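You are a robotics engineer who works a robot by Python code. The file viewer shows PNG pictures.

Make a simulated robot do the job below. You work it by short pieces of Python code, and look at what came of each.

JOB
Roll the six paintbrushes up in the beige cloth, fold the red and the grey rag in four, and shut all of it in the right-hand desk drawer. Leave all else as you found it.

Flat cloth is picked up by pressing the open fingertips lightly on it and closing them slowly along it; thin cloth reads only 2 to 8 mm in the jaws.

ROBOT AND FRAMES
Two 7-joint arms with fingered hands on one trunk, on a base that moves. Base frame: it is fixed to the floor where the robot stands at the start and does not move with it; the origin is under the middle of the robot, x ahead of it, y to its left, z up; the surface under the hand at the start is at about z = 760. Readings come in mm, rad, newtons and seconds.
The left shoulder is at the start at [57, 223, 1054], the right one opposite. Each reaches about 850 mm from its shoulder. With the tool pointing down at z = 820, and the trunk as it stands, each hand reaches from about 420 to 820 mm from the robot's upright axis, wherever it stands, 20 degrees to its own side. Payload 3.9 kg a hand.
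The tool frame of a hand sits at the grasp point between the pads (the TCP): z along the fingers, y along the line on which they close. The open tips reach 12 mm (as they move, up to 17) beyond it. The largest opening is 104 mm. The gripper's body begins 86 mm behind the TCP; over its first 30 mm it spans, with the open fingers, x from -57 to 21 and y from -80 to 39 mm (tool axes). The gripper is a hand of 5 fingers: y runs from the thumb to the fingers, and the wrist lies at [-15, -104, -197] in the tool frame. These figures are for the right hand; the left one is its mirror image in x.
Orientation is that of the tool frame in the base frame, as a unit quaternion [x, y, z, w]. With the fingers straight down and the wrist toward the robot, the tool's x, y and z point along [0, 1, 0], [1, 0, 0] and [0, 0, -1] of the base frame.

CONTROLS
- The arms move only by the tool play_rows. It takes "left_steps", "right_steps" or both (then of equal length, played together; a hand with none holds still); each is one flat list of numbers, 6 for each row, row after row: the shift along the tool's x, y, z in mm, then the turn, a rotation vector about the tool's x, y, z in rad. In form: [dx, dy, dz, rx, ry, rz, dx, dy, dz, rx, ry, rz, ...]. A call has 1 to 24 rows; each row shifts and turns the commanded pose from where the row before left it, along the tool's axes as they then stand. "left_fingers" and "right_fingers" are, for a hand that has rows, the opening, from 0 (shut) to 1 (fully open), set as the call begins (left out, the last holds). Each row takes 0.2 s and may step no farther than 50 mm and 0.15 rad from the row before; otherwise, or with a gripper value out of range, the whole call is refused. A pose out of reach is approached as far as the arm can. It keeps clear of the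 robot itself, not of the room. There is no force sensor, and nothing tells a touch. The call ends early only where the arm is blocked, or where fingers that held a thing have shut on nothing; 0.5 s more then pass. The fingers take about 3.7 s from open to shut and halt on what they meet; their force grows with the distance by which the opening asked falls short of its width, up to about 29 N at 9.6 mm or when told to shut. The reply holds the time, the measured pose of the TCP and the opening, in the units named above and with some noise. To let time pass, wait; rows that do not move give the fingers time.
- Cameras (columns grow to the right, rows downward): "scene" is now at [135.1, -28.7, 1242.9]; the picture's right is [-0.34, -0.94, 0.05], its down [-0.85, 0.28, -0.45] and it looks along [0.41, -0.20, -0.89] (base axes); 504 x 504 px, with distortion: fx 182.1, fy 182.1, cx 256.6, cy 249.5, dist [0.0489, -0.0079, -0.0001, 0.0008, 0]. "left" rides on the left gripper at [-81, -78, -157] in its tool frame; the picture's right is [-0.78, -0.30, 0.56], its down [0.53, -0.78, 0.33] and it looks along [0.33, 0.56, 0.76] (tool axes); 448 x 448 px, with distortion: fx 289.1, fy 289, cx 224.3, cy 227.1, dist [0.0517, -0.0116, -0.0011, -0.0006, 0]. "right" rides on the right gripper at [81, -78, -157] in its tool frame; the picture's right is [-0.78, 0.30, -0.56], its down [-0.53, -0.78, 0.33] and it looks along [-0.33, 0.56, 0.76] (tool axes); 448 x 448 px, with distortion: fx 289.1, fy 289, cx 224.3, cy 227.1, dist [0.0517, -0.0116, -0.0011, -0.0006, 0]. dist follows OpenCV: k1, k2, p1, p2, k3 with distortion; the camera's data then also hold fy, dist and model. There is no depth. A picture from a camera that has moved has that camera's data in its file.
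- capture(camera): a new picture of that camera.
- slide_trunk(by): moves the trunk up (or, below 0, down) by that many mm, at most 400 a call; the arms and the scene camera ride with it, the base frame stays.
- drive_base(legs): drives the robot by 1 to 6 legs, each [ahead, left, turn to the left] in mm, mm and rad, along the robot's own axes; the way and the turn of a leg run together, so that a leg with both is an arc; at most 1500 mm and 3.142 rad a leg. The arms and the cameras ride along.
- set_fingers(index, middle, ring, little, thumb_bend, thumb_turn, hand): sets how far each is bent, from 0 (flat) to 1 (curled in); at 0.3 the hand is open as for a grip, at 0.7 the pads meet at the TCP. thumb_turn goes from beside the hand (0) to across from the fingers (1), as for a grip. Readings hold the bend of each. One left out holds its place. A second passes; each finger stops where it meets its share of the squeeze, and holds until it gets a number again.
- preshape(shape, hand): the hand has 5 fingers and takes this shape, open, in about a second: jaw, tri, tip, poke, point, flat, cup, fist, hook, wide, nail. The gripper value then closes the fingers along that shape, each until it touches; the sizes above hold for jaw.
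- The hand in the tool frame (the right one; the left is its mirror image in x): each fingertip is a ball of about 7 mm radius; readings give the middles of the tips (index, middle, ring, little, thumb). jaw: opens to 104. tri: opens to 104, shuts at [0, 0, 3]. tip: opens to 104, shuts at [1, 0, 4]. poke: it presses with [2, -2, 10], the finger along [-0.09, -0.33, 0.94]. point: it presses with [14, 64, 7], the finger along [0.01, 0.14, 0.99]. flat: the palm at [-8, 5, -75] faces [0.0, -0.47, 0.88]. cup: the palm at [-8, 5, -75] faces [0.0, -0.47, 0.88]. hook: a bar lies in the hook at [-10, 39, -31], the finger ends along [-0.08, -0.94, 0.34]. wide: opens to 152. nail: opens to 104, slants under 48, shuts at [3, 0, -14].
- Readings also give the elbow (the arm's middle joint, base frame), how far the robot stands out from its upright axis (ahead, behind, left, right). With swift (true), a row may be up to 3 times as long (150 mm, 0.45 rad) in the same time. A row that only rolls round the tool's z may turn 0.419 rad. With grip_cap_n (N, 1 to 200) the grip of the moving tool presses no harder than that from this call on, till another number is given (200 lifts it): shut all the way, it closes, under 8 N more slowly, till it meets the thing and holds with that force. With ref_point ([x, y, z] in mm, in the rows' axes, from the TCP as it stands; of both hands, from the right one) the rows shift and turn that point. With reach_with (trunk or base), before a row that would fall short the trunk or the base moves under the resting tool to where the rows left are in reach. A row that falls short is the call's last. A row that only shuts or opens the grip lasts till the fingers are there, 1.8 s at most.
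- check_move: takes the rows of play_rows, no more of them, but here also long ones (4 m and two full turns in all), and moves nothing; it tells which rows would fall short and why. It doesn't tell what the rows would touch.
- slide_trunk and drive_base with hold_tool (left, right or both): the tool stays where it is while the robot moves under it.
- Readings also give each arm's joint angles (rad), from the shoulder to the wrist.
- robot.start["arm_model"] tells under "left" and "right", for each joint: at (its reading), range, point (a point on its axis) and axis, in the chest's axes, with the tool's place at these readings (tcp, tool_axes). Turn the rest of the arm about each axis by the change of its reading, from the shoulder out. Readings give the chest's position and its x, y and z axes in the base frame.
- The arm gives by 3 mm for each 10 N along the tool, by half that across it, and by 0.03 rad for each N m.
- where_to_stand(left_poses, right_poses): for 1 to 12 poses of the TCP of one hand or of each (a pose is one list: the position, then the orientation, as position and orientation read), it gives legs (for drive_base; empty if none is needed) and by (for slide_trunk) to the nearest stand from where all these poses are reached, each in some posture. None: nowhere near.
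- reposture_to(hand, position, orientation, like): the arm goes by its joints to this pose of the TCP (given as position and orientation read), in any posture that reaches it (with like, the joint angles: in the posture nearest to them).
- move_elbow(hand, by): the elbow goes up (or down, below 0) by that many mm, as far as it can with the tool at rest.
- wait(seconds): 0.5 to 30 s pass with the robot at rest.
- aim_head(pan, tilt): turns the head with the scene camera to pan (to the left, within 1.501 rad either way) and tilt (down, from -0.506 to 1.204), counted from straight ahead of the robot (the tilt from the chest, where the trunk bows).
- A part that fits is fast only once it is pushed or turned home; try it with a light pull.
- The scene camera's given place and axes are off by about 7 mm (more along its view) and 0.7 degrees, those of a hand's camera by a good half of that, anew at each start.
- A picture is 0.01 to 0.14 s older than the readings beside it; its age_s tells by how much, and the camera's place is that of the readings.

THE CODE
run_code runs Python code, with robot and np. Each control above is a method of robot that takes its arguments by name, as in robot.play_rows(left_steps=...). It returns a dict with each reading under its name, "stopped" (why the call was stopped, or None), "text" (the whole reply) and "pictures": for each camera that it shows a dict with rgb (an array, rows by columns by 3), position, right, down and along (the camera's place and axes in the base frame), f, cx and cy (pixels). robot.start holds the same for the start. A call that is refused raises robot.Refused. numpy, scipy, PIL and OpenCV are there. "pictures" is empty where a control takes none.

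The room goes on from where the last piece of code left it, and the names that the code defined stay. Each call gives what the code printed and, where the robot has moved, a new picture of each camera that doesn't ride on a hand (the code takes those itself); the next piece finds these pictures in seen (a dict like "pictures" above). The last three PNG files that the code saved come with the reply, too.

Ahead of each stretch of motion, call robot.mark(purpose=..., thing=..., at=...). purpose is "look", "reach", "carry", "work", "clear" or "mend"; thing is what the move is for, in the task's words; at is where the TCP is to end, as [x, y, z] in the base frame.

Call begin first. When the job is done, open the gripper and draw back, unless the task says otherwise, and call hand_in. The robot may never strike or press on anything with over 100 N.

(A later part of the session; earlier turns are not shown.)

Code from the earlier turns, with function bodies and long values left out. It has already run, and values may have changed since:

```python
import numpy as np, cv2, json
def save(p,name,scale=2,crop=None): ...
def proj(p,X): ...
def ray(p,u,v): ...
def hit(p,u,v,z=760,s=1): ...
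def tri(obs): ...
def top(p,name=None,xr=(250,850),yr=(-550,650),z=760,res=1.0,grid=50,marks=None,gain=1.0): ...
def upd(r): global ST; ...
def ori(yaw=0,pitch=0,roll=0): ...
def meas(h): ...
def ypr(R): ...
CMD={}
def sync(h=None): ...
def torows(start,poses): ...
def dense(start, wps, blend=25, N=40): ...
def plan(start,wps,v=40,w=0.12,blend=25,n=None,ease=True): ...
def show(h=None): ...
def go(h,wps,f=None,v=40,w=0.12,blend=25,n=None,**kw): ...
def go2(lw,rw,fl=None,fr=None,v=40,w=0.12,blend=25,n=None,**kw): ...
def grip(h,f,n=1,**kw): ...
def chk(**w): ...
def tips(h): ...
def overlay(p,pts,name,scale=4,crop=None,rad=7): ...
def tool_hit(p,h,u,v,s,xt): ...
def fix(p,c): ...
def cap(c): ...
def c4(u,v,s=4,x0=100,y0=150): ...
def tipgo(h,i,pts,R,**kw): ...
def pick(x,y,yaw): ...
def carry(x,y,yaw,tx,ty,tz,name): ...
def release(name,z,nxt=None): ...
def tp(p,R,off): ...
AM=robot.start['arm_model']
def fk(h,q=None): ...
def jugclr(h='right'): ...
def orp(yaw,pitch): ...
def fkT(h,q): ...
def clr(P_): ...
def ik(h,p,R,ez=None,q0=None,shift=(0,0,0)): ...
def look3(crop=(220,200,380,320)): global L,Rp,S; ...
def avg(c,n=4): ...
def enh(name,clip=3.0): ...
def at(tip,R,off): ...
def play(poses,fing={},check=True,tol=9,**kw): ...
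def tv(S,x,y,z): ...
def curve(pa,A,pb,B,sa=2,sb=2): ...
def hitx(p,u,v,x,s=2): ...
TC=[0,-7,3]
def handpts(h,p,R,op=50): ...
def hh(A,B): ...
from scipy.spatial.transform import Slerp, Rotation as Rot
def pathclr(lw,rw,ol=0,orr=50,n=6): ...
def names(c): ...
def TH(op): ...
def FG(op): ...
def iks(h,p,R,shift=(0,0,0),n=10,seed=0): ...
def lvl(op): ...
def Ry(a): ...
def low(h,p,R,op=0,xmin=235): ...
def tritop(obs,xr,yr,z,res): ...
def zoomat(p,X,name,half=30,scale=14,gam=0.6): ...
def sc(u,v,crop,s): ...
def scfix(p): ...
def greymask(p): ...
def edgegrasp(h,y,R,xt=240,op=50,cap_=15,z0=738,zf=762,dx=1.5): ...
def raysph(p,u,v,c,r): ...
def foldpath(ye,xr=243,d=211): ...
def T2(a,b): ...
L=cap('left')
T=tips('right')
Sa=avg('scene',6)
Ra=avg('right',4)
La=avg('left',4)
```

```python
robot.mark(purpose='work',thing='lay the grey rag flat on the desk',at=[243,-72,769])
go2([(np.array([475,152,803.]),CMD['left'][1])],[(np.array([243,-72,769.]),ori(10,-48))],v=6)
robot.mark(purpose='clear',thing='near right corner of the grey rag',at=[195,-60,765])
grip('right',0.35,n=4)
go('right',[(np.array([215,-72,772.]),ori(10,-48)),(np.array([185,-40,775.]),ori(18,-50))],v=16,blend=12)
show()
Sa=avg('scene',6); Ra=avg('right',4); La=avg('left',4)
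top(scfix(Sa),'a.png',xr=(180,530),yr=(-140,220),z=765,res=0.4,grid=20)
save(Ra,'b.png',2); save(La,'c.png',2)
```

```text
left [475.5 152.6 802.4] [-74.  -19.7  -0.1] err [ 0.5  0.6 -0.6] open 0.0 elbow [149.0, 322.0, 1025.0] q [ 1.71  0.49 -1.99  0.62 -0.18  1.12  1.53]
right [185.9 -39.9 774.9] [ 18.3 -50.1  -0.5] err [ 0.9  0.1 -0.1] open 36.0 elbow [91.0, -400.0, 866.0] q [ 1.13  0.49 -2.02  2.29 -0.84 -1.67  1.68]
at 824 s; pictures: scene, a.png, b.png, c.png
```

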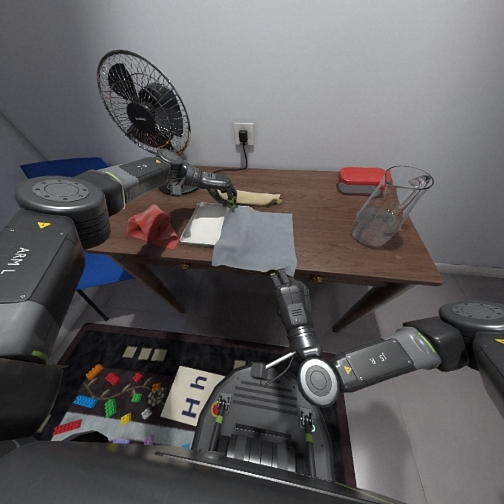

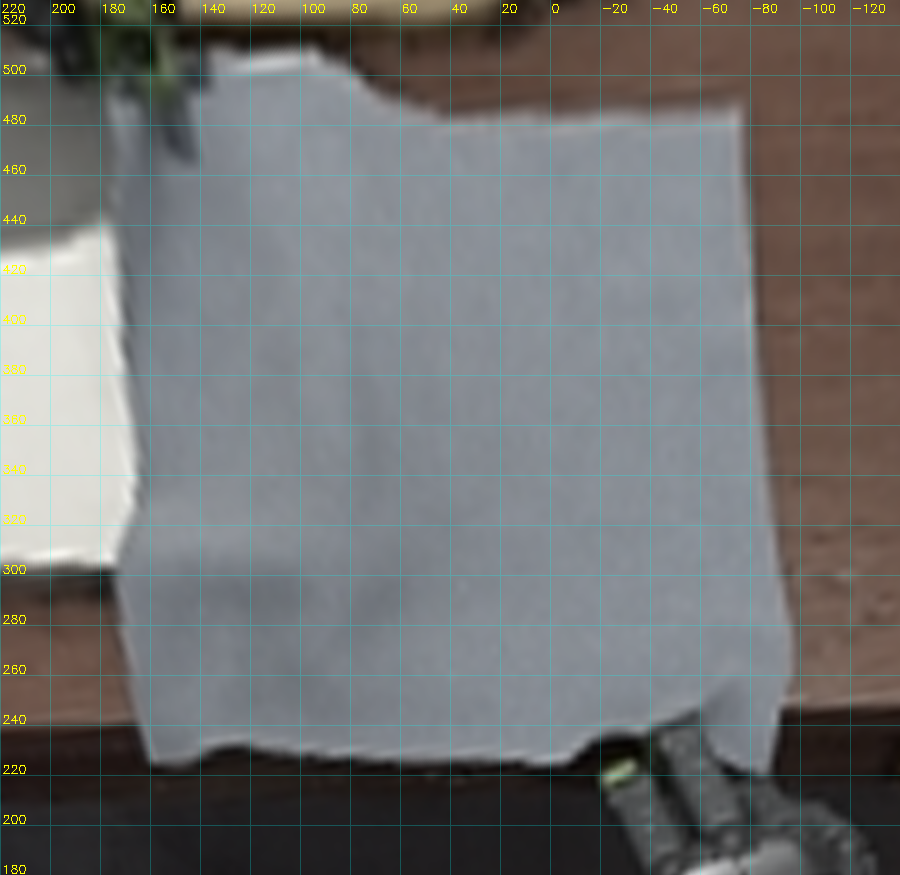

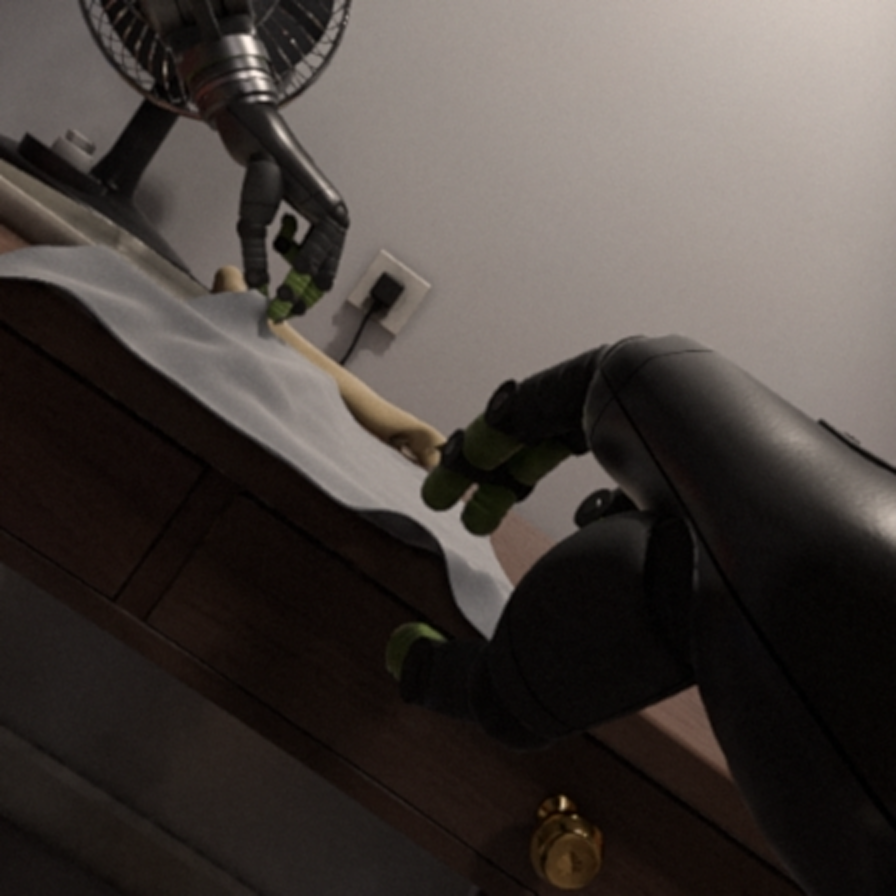

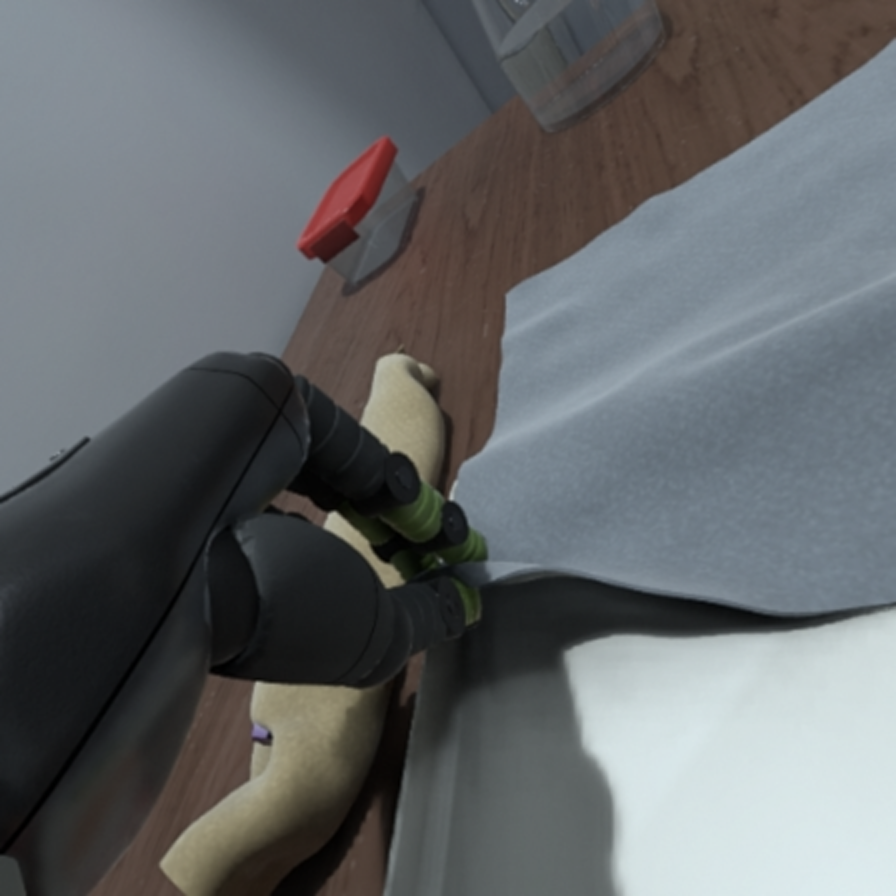

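```python
def rx(a): return Rot.from_euler('x',a,degrees=True)
RB=ori(22,-50)
RL0=CMD['left'][1]
pre=at([212,142,733],RB,TH(50))
gr=at([241,152,762],RB,TC)
def fold1(yb,yd,yA,yC,xr,xl,RB,RL0,phr=105,phl=28):
    # s: share of the way, z
    K=[(0.04,800,0.12),(0.22,850,0.35),(0.48,872,0.62),(0.72,845,0.85),(0.92,800,0.97),(1.0,780,1.0)]
    rw=[(np.array([xr,yb+(yA-yb)*s,z]),rx(phr*a)*RB) for s,z,a in K]
    lw=[(np.array([xl,yd+(yC-yd)*s,max(z,815 if s<0.1 else 0)]),rx(phl*a)*RL0) for s,z,a in K]
    return lw,rw
lw,rw=fold1(152,152,-75,-62,243,472,RB,RL0)
chk(left=[CMD['left']]*3+lw,right=[(np.array([180,60,765.]),ori(20,-50)),pre,gr]+rw)
q=None
for p,R in [pre,gr]+rw:
    q,e,P_=ik('right',p,R,q0=q); print(q.round(2),round(e,1),P_[3].round(),P_[5].round())
print(np.array(AM['right']['range']).round(2).tolist())
q=None
for p,R in lw:
    q,e,P_=ik('left',p,R,q0=q); print(q.round(2),round(e,1),P_[3].round(),P_[5].round())
print(np.array(AM['left']['range']).round(2).tolist())
print(pathclr([CMD['left']]*2+lw,[pre,gr]+rw,0,10))
save(La,'a.png',8,(170,220,290,340)); enh('a.png')
save(Ra,'b.png',10,(90,100,190,190)); enh('b.png')
```

```text
right hand would fall short: row 7, 8, 9 (row 7: joint 7 at its end (1 is at the shoulder); short by 17.0 mm and 0.122 rad; another posture of the arm reaches the last pose; with reach_with the robot looks for a place from which the rows are in reach)
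left fingertips at the last pose, as now bent (base frame): [[465.0, -66.0, 774.0], [483.0, -62.0, 774.0], [489.0, -62.0, 848.0], [500.0, -58.0, 854.0], [471.0, -51.0, 777.0]]
right fingertips at the last pose, as now bent (base frame): [[258.0, -95.0, 790.0], [266.0, -92.0, 774.0], [210.0, -94.0, 732.0], [209.0, -94.0, 719.0], [230.0, -52.0, 780.0]]
[ 1.11 -0.02 -1.84  1.77 -0.63 -1.53  1.65] 0.0 [ 118. -235.  844.] [ 32.  53. 806.]
[ 1.14 -0.02 -1.81  1.76 -0.6  -1.5   1.64] 0.0 [ 124. -234.  851.] [ 46.  57. 816.]
[ 1.12  0.04 -1.78  1.83 -0.7  -1.49  1.81] 0.0 [ 122. -253.  847.] [ 46.  39. 825.]
[ 1.07  0.18 -1.73  1.97 -0.9  -1.49  2.16] 0.0 [ 111. -299.  836.] [ 46.  -3. 830.]
[ 0.98  0.31 -1.71  2.   -1.14 -1.53  2.68] 0.0 [  86. -340.  820.] [ 46. -40. 805.]
[ 0.33  0.27 -1.1   1.97 -1.57 -1.07  2.99] 24.2 [ -84. -330.  728.] [ 39. -57. 775.]
[-0.06  0.05 -0.64  2.08 -1.57 -0.58  2.99] 82.8 [-203. -264.  721.] [ 38. -94. 787.]
[-0.24 -0.28 -0.26  2.09 -1.57 -0.01  2.99] 96.3 [-253. -165.  750.] [  48. -135.  774.]
[[-1.15, 2.97], [-0.4, 2.57], [-2.57, 2.57], [0.03, 2.51], [-2.86, 2.86], [-2.01, 2.01], [-3.0, 3.0]]
[ 1.81  0.53 -2.04  0.79 -0.23  1.02  1.61] 0.0 [ 150.  337. 1049.] [441. 298. 974.]
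[ 1.95  0.46 -2.13  0.9  -0.3   0.93  1.78] 0.0 [ 155.  318. 1090.] [ 441.  241. 1025.]
[ 2.05  0.31 -2.23  0.91 -0.37  0.89  1.95] 0.0 [ 165.  271. 1124.] [ 441.  161. 1064.]
[ 2.03  0.14 -2.3   0.85 -0.41  0.84  2.06] 0.0 [ 176.  216. 1120.] [ 441.   87. 1048.]
[ 1.94 -0.01 -2.34  0.73 -0.44  0.82  2.11] 0.0 [ 183.  169. 1090.] [ 441.   32. 1008.]
[ 1.89 -0.07 -2.35  0.65 -0.45  0.82  2.12] 0.0 [ 183.  149. 1072.] [441.  12. 989.]
[[-1.15, 2.97], [-0.4, 2.57], [-2.57, 2.57], [0.03, 2.51], [-2.86, 2.86], [-2.01, 2.01], [-3.0, 3.0]]
[284, 252, 221, 193, 168, 164, 161, 158, 154, 151, 150, 149, 148, 147, 146, 147, 148, 149, 150, 149, 150, 151, 151, 152, 152, 153, 153, 154, 155, 155, 155, 156, 156, 156, 157, 157, 157, 157, 157, 157]
at 824 s; pictures: scene, a.png, b.png
```

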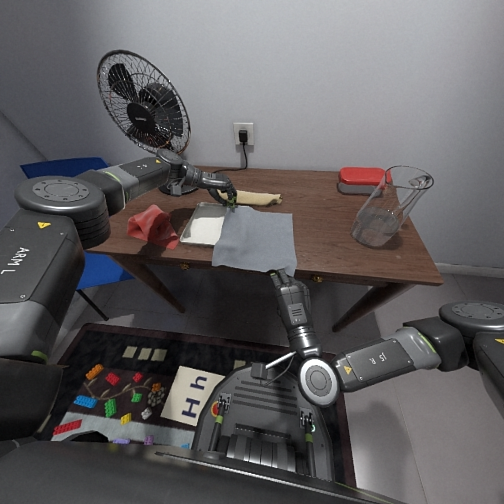

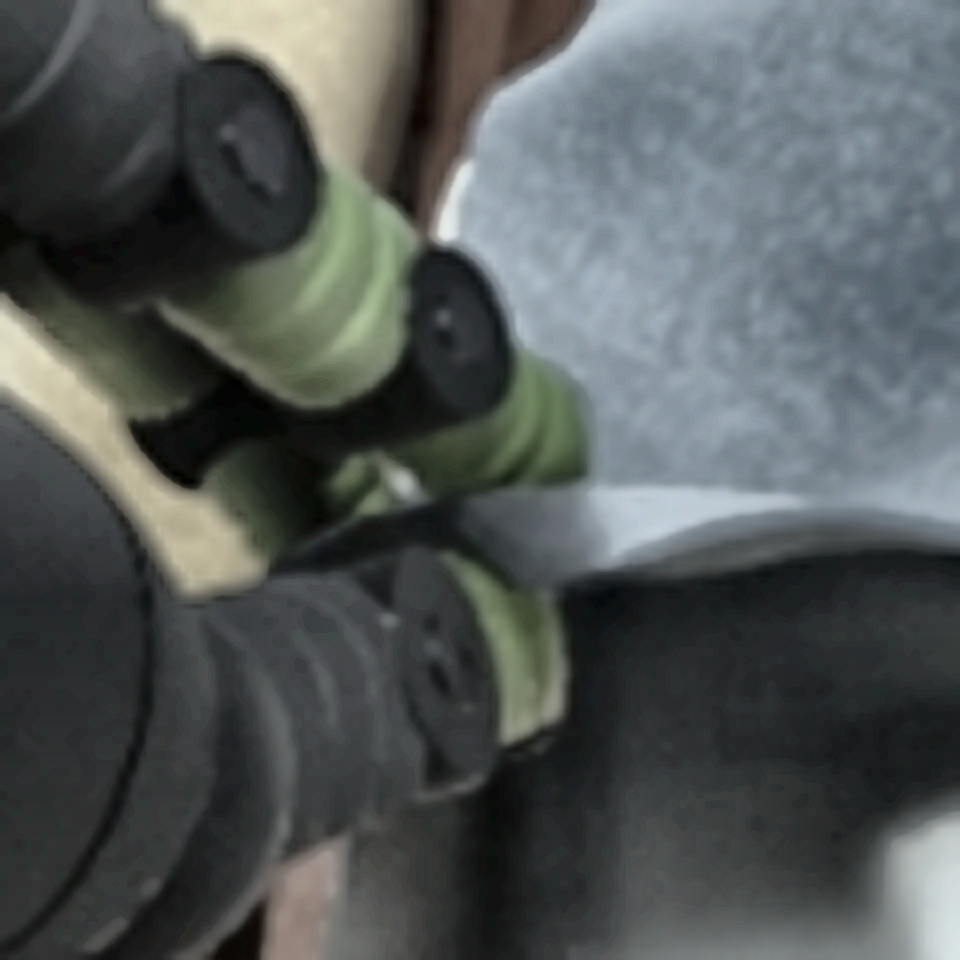

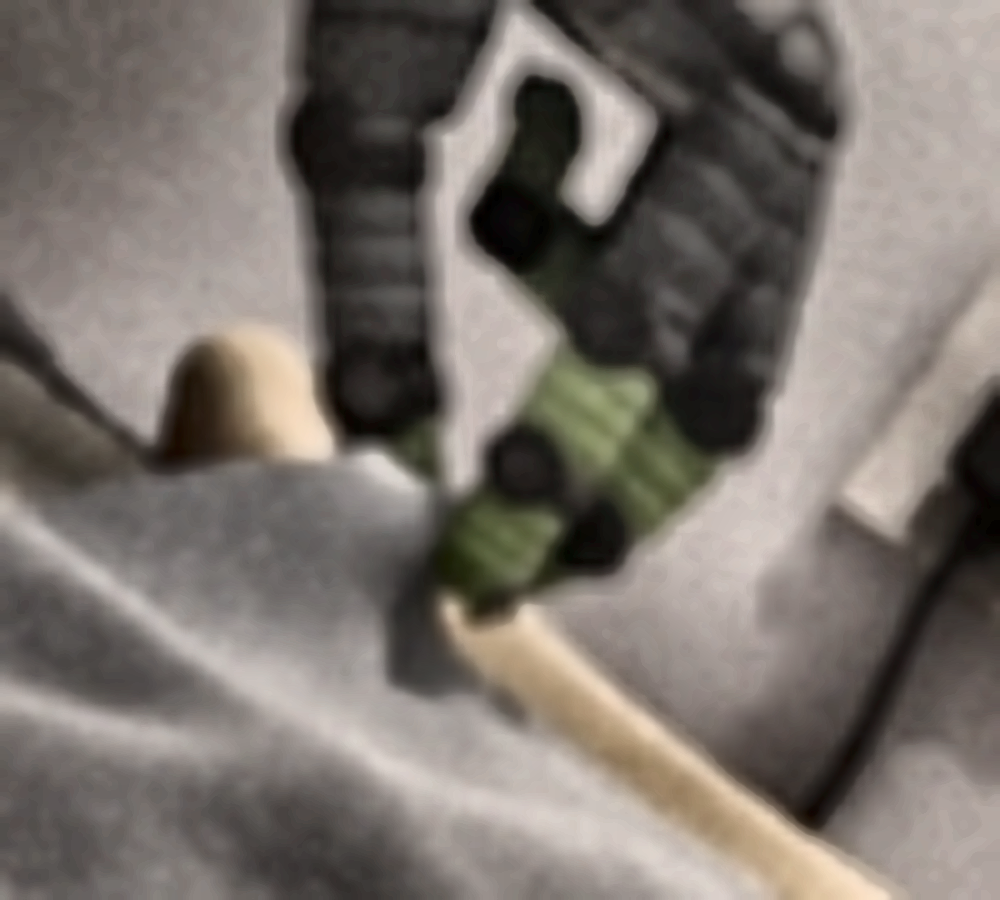

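```python
qs=np.array([0.98,0.31,-1.71,2.,-1.14,-1.53,2.68])
res=[]
for yw in (-40,-20,0,20,40):
  for pt in (-20,-35,-50,-65,-80):
    best=None
    for ph in range(30,130,5):
        R=rx(ph)*ori(yw,pt)
        q,e,P_=ik('right',np.array([243,-75,780.]),R,q0=qs,ez=830)
        if e<0.5 and q[6]<2.88 and abs(q[5])<1.95: best=(ph,R.apply([0,1,0]).round(2),R.apply([0,0,1]).round(2),q.round(2),P_[3].round(),P_[5].round())
    if best: print(yw,pt,*best)
```

```text
-40 -20 110 [ 0.72 -0.11 -0.68] [0.26 0.96 0.11] [ 0.47  0.86 -0.91  2.15  0.24 -0.38  2.8 ] [ -65. -498.  830.] [ 106. -248.  818.]
-40 -35 95 [ 0.63 -0.53 -0.57] [ 0.44  0.85 -0.3 ] [ 0.7   0.75 -1.09  2.35  0.1  -1.18  2.84] [  -8. -471.  830.] [  81. -186.  887.]
-40 -50 85 [ 0.49 -0.8  -0.34] [ 0.59  0.6  -0.55] [ 0.93  0.51 -1.32  2.33 -0.   -1.81  2.86] [  64. -402.  830.] [  66. -110.  912.]
-20 -20 125 [ 0.88 -0.1  -0.46] [0.32 0.84 0.44] [ 0.63  0.81 -1.36  1.95  1.64  0.65  1.3 ] [ -32. -484.  830.] [  82. -222.  729.]
-20 -35 80 [ 0.77 -0.61 -0.18] [ 0.54  0.77 -0.34] [ 0.75  0.73 -1.34  2.32 -0.4  -1.26  2.81] [   2. -464.  830.] [  51. -166.  851.]
-20 -50 75 [ 0.6  -0.8  -0.01] [ 0.72  0.55 -0.42] [ 0.94  0.52 -1.59  2.27 -0.48 -1.78  2.83] [  61. -406.  830.] [  33. -105.  851.]
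0 -20 125 [ 0.94 -0.28 -0.2 ] [0.34 0.77 0.54] [ 0.84  0.67 -1.72  1.78  1.58  1.18  1.22] [  22. -448.  829.] [  77. -189.  682.]
0 -35 105 [ 0.82 -0.55 -0.15] [0.57 0.79 0.21] [-0.2   0.03 -0.33  2.03 -0.49 -0.01  2.21] [-244. -263.  732.] [  44. -169.  739.]
0 -50 125 [ 0.64 -0.63 -0.44] [0.77 0.53 0.37] [-0.34 -0.39 -0.25  1.99 -0.27  0.08  2.  ] [-276. -131.  774.] [  24. -105.  741.]
20 -20 125 [ 0.88 -0.46  0.07] [0.32 0.7  0.63] [-0.05 -0.39  0.11  1.54 -0.81  0.97  2.49] [-191. -138.  743.] [  92. -157.  636.]
20 -35 125 [ 0.77 -0.63 -0.1 ] [0.54 0.56 0.63] [-0.16 -0.39 -0.08  1.62 -0.44  0.73  2.14] [-225. -134.  752.] [  61. -111.  655.]
20 -50 125 [ 0.6  -0.75 -0.26] [0.72 0.38 0.58] [-0.22 -0.39 -0.26  1.67  0.15  0.63  1.56] [-242. -131.  759.] [ 43. -63. 681.]
20 -65 55 [ 0.4  -0.66  0.64] [0.85 0.52 0.01] [ 0.99  0.46 -1.98  1.84 -1.27 -1.84  2.88] [  72. -389.  830.] [  39. -118.  700.]
20 -80 30 [ 0.16 -0.44  0.88] [0.93 0.38 0.02] [ 1.01  0.41 -2.03  1.74 -1.4  -1.92  2.52] [  80. -376.  830.] [  48. -116.  677.]
40 -20 125 [ 0.72 -0.63  0.3 ] [0.26 0.64 0.72] [ 0.11 -0.39  0.14  1.24 -0.55  1.29  2.07] [-142. -138.  739.] [ 126. -130.  598.]
40 -35 120 [ 0.63 -0.76  0.17] [0.44 0.53 0.73] [ 0.02 -0.39 -0.02  1.31 -0.28  1.16  1.82] [-169. -135.  741.] [100. -93. 609.]
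40 -50 35 [ 0.49 -0.1   0.86] [ 0.59  0.77 -0.24] [ 0.62  0.82 -1.33  1.95 -1.77 -0.82  2.87] [ -35. -486.  830.] [  85. -226.  731.]
40 -65 30 [ 0.32 -0.22  0.92] [ 0.69  0.72 -0.07] [ 0.78  0.72 -1.62  1.82 -1.78 -1.21  2.83] [   5. -462.  830.] [  82. -203.  693.]
40 -80 30 [ 0.13 -0.4   0.91] [0.75 0.64 0.17] [ 0.96  0.52 -1.93  1.6  -1.72 -1.69  2.84] [  59. -408.  830.] [  90. -169.  647.]
at 824 s; pictures: none, as the robot has not moved
```

```python
RB=ori(12,-50); RE=rx(76)*ori(-18,-44)
def fold1(yb,yd,yA,yC,xr,xl,RB,RE,RL0,phl=28):
    K=[(0.04,800,0.12),(0.22,850,0.40),(0.48,872,0.72),(0.72,845,0.92),(0.92,800,1.0),(1.0,780,1.0)]
    sl=Slerp([0,1],Rot.concatenate([RB,RE]))
    rw=[(np.array([xr,yb+(yA-yb)*s,z]),sl(a)) for s,z,a in K]
    lw=[(np.array([xl,yd+(yC-yd)*s,max(z,815 if s<0.1 else 0)]),rx(phl*a)*RL0) for s,z,a in K]
    return lw,rw
pre=at([208,146,735],RB,TH(50)); gr=at([241,152,762],RB,TC)
lw,rw=fold1(152,152,-75,-62,243,472,RB,RE,RL0)
r=chk(left=[CMD['left']]*3+lw,right=[(np.array([190,60,768.]),ori(15,-50)),pre,gr]+rw)
q=None
for p,R in [pre,gr]+rw:
    q,e,P_=ik('right',p,R,q0=q); print(q.round(2),round(e,1),P_[3].round(),P_[5].round(),low('right',p,R,0,245) if p[0]>235 else '')
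if 'fall short' not in r['text']:
    robot.mark(purpose='reach',thing='near left corner of the grey rag',at=[float(v) for v in gr[0].round()])
    go('right',[(np.array([190,60,768.]),ori(15,-50)),pre],f=0.5,v=32)
    show('right'); print(tips('right'))
    Sb=avg('scene',6); Rb=avg('right',4)
    save(Rb,'a.png',4,(60,130,300,370)); save(Sb,'b.png',12,(190,235,260,295))
```

```text
every row is in reach
left fingertips at the last pose, as now bent (base frame): [[465.0, -66.0, 774.0], [482.0, -62.0, 774.0], [489.0, -62.0, 848.0], [500.0, -58.0, 854.0], [471.0, -51.0, 777.0]]
right fingertips at the last pose, as now bent (base frame): [[267.0, -89.0, 785.0], [262.0, -94.0, 769.0], [195.0, -111.0, 778.0], [187.0, -118.0, 770.0], [228.0, -54.0, 780.0]]
[ 1.04 -0.12 -1.81  1.68 -0.66 -1.7   1.6 ] 0.0 [ 101. -200.  829.] [ 15.  90. 808.] 
[ 1.07 -0.12 -1.78  1.67 -0.63 -1.66  1.6 ] 0.0 [ 107. -201.  836.] [ 33.  92. 816.] 765.7
[ 1.06 -0.1  -1.69  1.76 -0.62 -1.7   1.65] 0.0 [ 107. -209.  835.] [ 32.  85. 849.] 791.7
[ 1.   -0.01 -1.51  1.98 -0.61 -1.77  1.81] 0.0 [  98. -236.  820.] [ 33.  47. 904.] 831.0
[ 0.86  0.11 -1.32  2.19 -0.59 -1.78  2.05] 0.0 [  68. -276.  791.] [ 34. -10. 933.] 842.9
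[ 0.7   0.28 -1.23  2.3  -0.57 -1.67  2.3 ] 0.0 [  24. -334.  770.] [ 36. -66. 910.] 827.1
[ 0.59  0.48 -1.2   2.31 -0.58 -1.49  2.51] 0.0 [ -16. -395.  771.] [  37. -112.  867.] 781.4
[ 0.55  0.56 -1.2   2.3  -0.6  -1.42  2.57] 0.0 [ -30. -417.  778.] [  37. -130.  847.] 761.4
right [226.9 149.6 761.1] [ 11.9 -49.9   0.1] err [ 1.  -0.2 -0.3] open 50.2 elbow [54.0, -212.0, 790.0] q [ 0.85 -0.09 -1.64  1.66 -0.83 -1.54  1.47]
[[248.9 163.2 784. ]
 [251.9 145.  783.8]
 [186.8 115.4 790.8]
 [183.1 103.6 795.2]
 [208.4 145.1 733.8]]
at 826 s; pictures: scene, a.png, b.png
```

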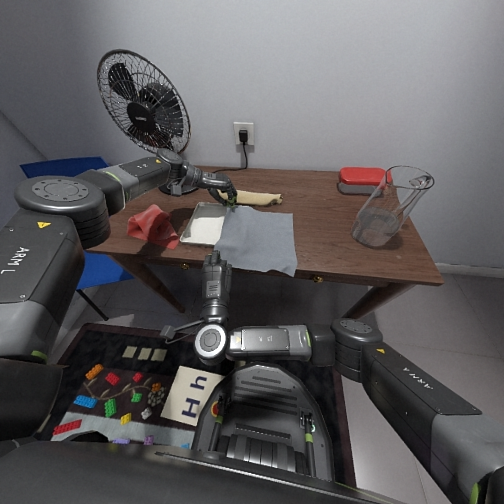

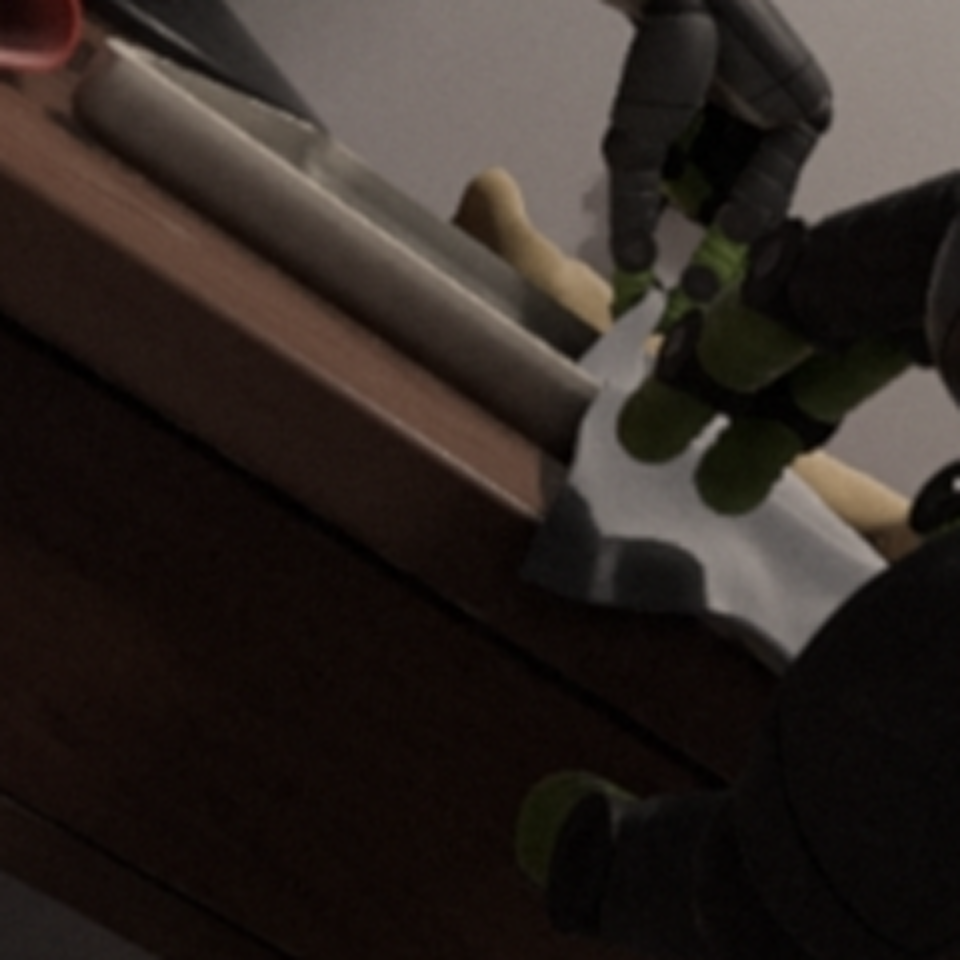

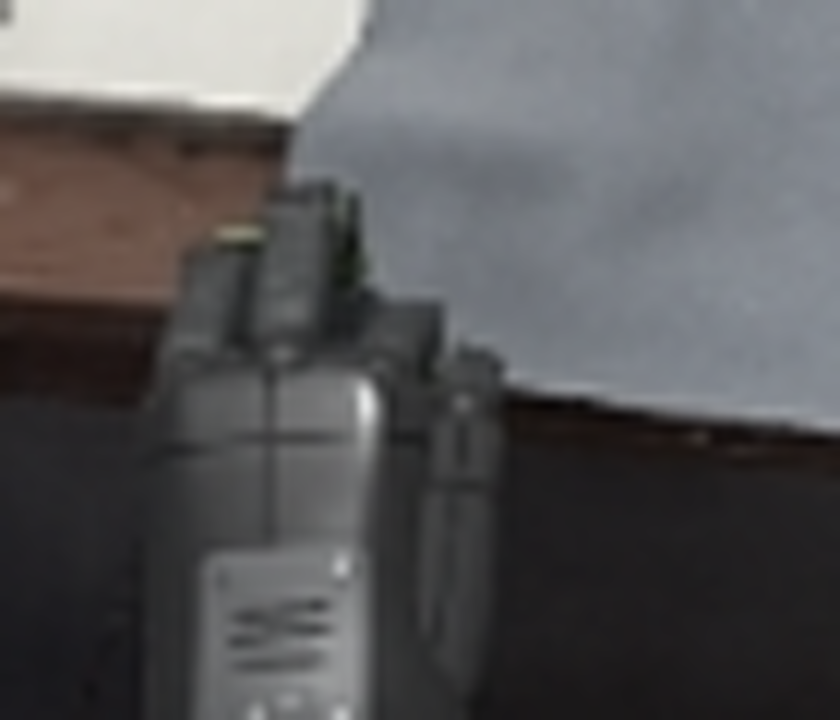

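```python
uv=sc(521,577,(60,130,300,370),4)
Xs=np.array([224,160.5,765.])
d=Xs-Sa['position']; d/=np.linalg.norm(d)
us=proj(scfix(Sa),Xs)
print(tri([(Rb,*uv,1),(scfix(Sa),us[0],us[1],1)]))
for z in (755,758,761,764): print(z,hit(Rb,*uv,z).round(1), hit(Rb,*sc(700,612,(60,130,300,370),4),z).round(1))
print('desk edge',hit(Rb,*sc(530,513,(60,130,300,370),4),759).round(1),hit(Rb,*sc(300,340,(60,130,300,370),4),759).round(1))
overlay(Ra,[np.array([230,165,758.])],'a.png',4,(0,90,150,220))
```

```text
(array([232.05133337, 168.57083518, 753.56861989]), [3.4915440899357195, 3.4915440899356445])
755 [233.5 171.5 755. ] [291.7 127.2 755. ]
758 [222.5 172.9 758. ] [277.2 131.2 758. ]
761 [211.4 174.3 761. ] [262.8 135.2 761. ]
764 [200.4 175.7 764. ] [248.3 139.3 764. ]
desk edge [259.6 173.8 759. ] [272.4 228.  759. ]
at 826 s; pictures: a.png
```

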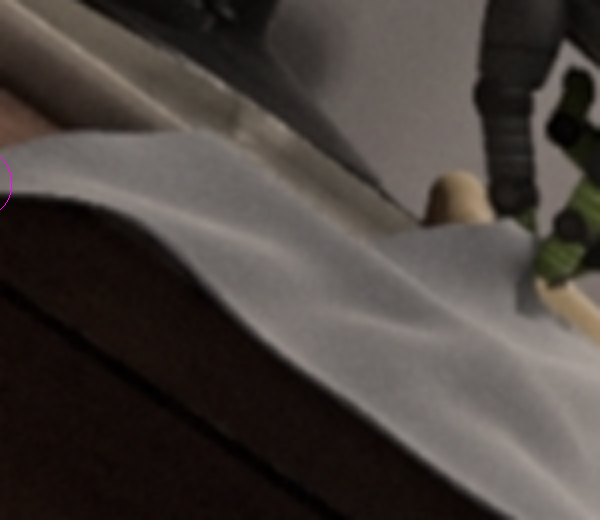

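```python
edgegrasp('right',160,RB,xt=241,op=50,cap_=15,z0=736,zf=762)
Rb=avg('right',3); save(Rb,'a.png',4,(60,130,300,370)); enh('a.png')
```

```text
right [245.7 161.  770.7] [ 11.9 -50.1   0.3] err [1.  0.5 1.4] open 0.0 elbow [60.0, -202.0, 798.0] q [ 0.88 -0.12 -1.61  1.61 -0.8  -1.5   1.47]
[[243.6 169.2 768. ]
 [251.2 155.  770.8]
 [202.6 126.5 803.2]
 [198.9 113.4 806. ]
 [240.6 160.5 759.7]] [12.39273981 16.30398724]
at 831 s; pictures: scene, a.png
```

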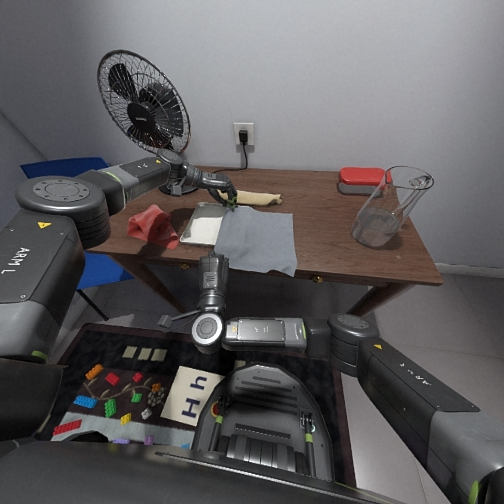

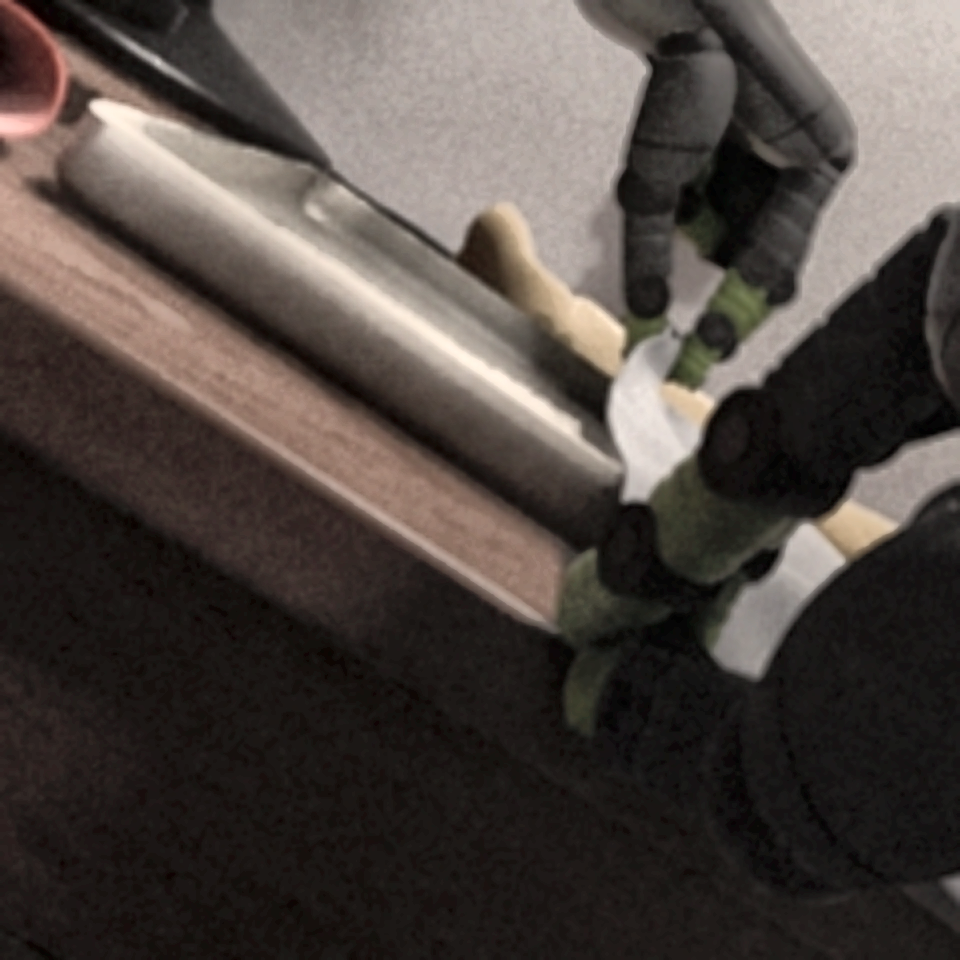

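```python
lw,rw=fold1(160,152,-75,-55,245,472,RB,RE,RL0)
robot.mark(purpose='work',thing='first fold of the grey rag',at=[245,108,850])
go2(lw[:2],rw[:2],v=16,blend=20)
show()
for h in ('left','right'):
    T=tips(h); print(h,np.linalg.norm(T[:2]-T[4],axis=1))
look3((190,170,320,290))
```

```text
left [472.8 107.5 849.3] [-74.7  -9.3   3. ] err [ 0.8  1.  -0.7] open 0.0 elbow [152.0, 310.0, 1089.0] q [ 1.93  0.45 -2.14  0.86 -0.32  0.95  1.78]
right [246.3 108.9 850. ] [-24.  -36.3  39. ] err [1.3 0.6 0. ] open 0.0 elbow [86.0, -234.0, 815.0] q [ 0.96 -0.02 -1.49  1.94 -0.63 -1.72  1.79]
left [14.80472897 17.24702873]
right [12.35799336 15.58236182]
at 834 s; pictures: scene, a.png, b.png, c.png
```

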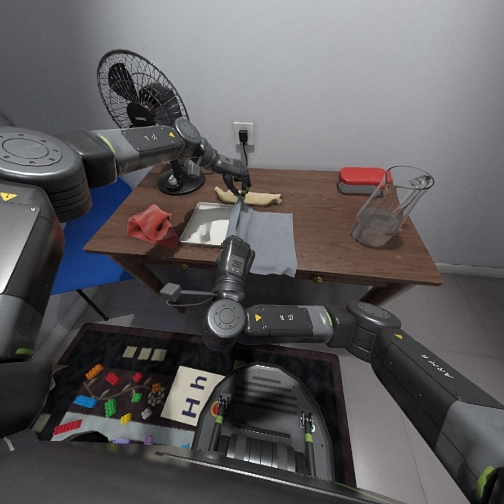

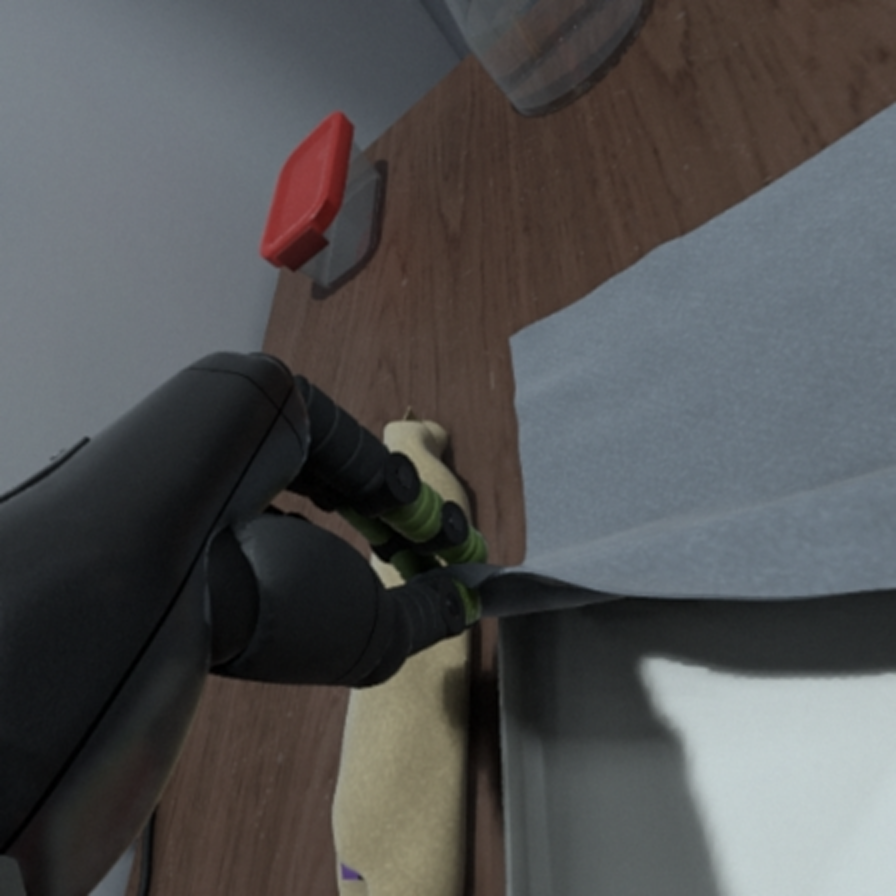

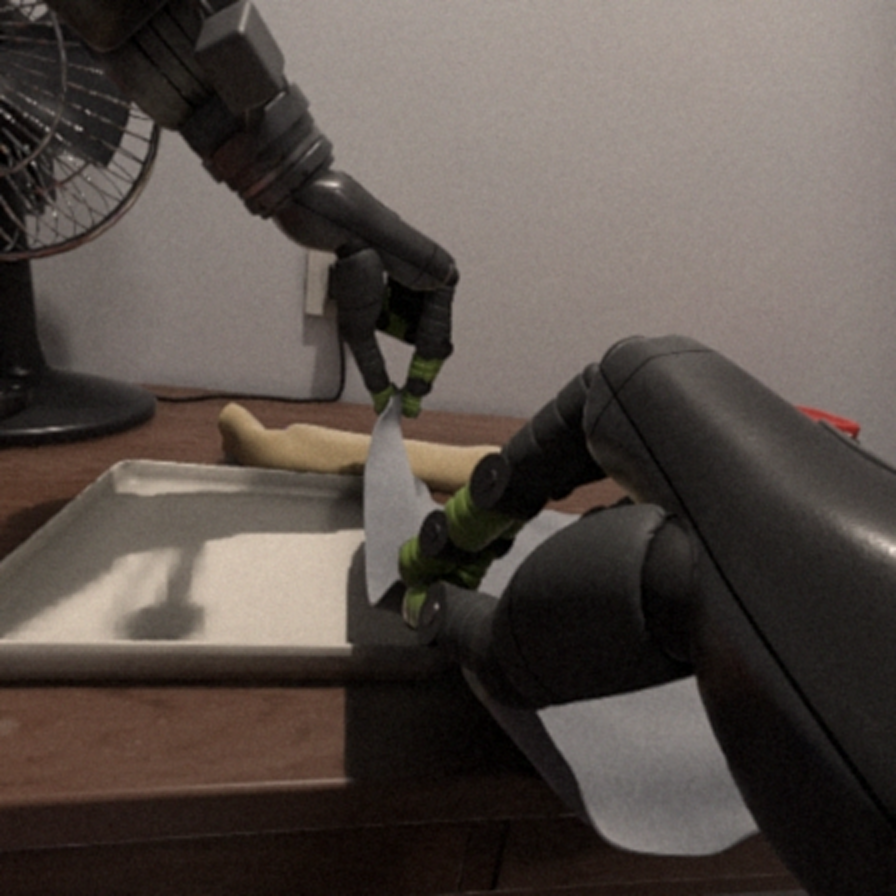

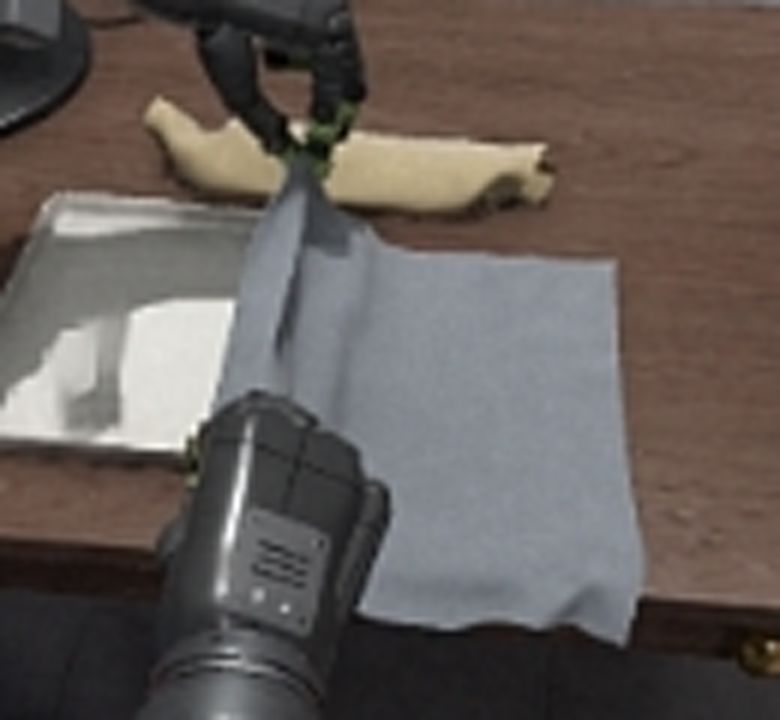

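```python
print('C',hit(L,509,337,762,2).round(1),[hit(L,u,v,762,2).round(1) for u,v in [(670,243),(893,108),(520,480)]])
lw,rw=fold1(160,152,-72,-56,243,477,RB,RE,RL0)
robot.mark(purpose='work',thing='first fold of the grey rag',at=[243,-53,800])
go2(lw[2:5],rw[2:5],v=16,blend=25)
show()
for h in ('left','right'):
    T=tips(h); print(h,np.linalg.norm(T[:2]-T[4],axis=1))
look3((210,170,340,290))
```

```text
C [495.5 -77.8 762. ] [array([394. , -81.5, 762. ]), array([297.1, -87.1, 762. ]), array([494.1,  25.2, 762. ])]
left [477.3 -38.7 800.2] [-74.9   6.9   7.6] err [0.3 0.7 0.2] open 0.0 elbow [180.0, 173.0, 1064.0] q [ 1.84  0.02 -2.09  0.64 -0.73  0.91  2.16]
right [244.  -53.8 800. ] [-46.6   2.6  67.5] err [ 1.  -0.4  0. ] open 0.0 elbow [-29.0, -389.0, 766.0] q [ 0.55  0.45 -1.17  2.28 -0.59 -1.45  2.48]
left [14.78039242 17.26991604]
right [12.31259518 15.47901806]
at 838 s; pictures: scene, a.png, b.png, c.png
```

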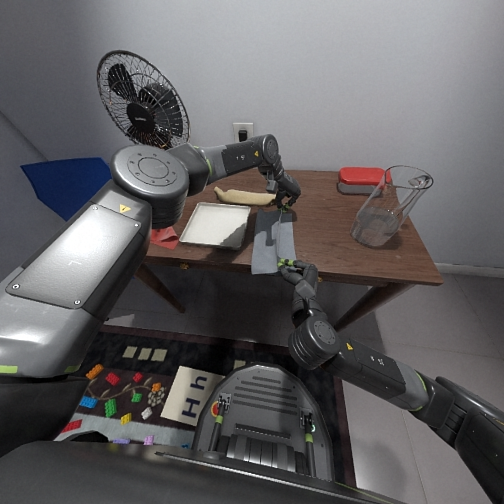

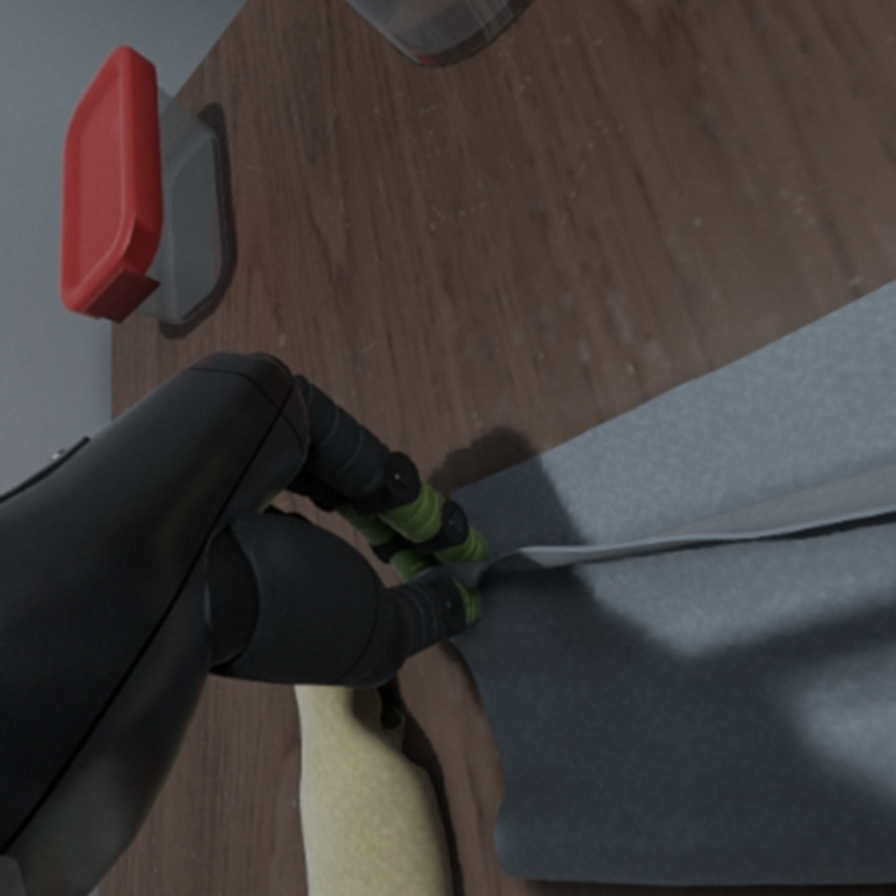

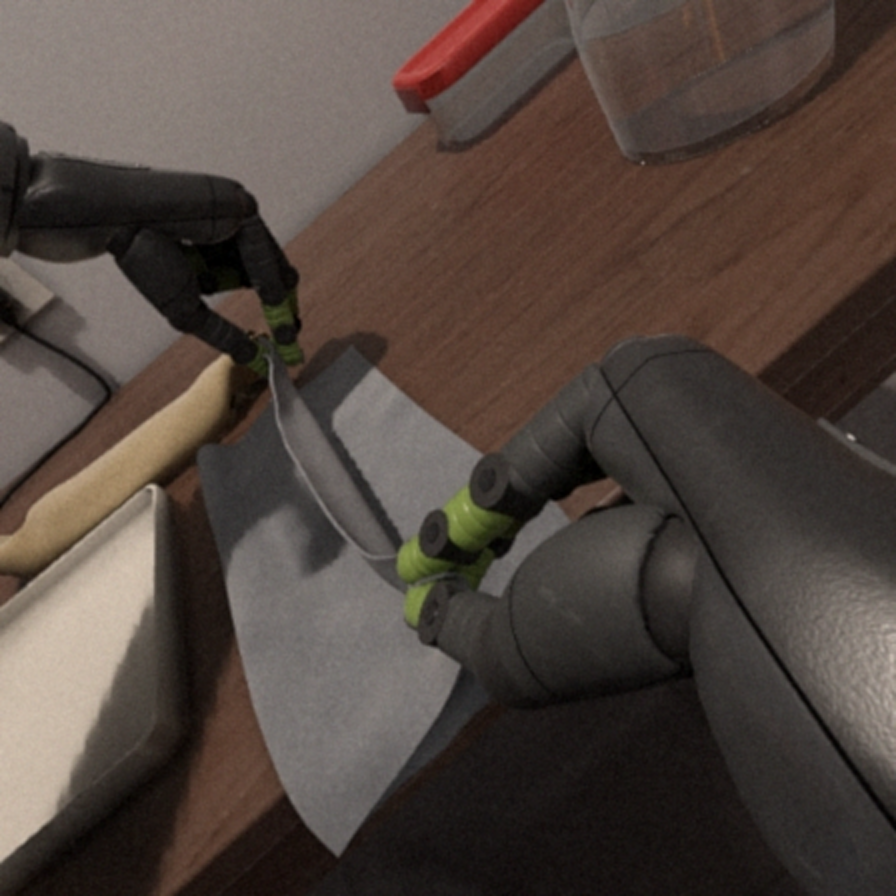

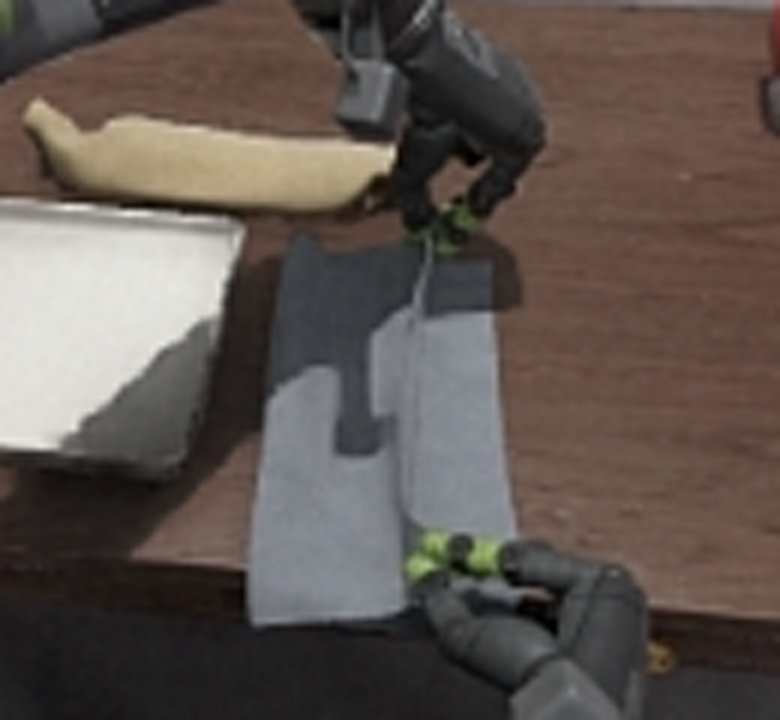

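```python
RE2=rx(92)*ori(-20,-42); RL2=rx(48)*RL0
lw=[(np.array([480,-58,786.]),rx(40)*RL0),(np.array([481,-68,777.]),RL2)]
rw=[(np.array([241,-70,786.]),rx(86)*ori(-19,-43)),(np.array([240,-80,778.]),RE2)]
r=chk(left=lw,right=rw)
print([low('left',p,R,0,245) for p,R in lw],[low('right',p,R,0,245) for p,R in rw], low('left',*lw[-1],30,245), low('right',*rw[-1],30,245))
print(ik('left',*lw[-1])[0].round(2),ik('right',*rw[-1])[0].round(2),ik('left',*lw[-1])[2].round())
top(L,'a.png',xr=(220,520),yr=(-120,100),z=763,res=0.35,grid=20)
```

```text
left hand would fall short: row 2 (row 2: the arm is stretched; short by 14.0 mm and 0.14 rad; the last pose is in reach with the trunk moved by -50.0 mm; with reach_with the robot looks for a place from which the rows are in reach)
left fingertips at the last pose, as now bent (base frame): [[474.0, -70.0, 770.0], [491.0, -67.0, 772.0], [498.0, -91.0, 841.0], [509.0, -90.0, 848.0], [479.0, -57.0, 778.0]]
right fingertips at the last pose, as now bent (base frame): [[244.0, -77.0, 785.0], [242.0, -77.0, 769.0], [188.0, -126.0, 769.0], [181.0, -129.0, 759.0], [235.0, -70.0, 781.0]]
[np.float64(772.9), np.float64(763.1)] [np.float64(782.5), np.float64(771.5)] 756.4 738.0
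[ 1.71 -0.36 -2.19  0.13 -0.96  1.17  2.2 ] [ 0.43  0.62 -1.08  2.3  -0.56 -1.17  2.81] [[-141.  116. 1043.]
 [-141.  185. 1043.]
 [ -49.  151. 1039.]
 [ 159.   56. 1020.]
 [ 254.   27. 1021.]
 [ 437.  -64.  999.]
 [ 451.  -72.  946.]
 [ 473.  -64.  778.]]
at 838 s; pictures: scene, a.png
```

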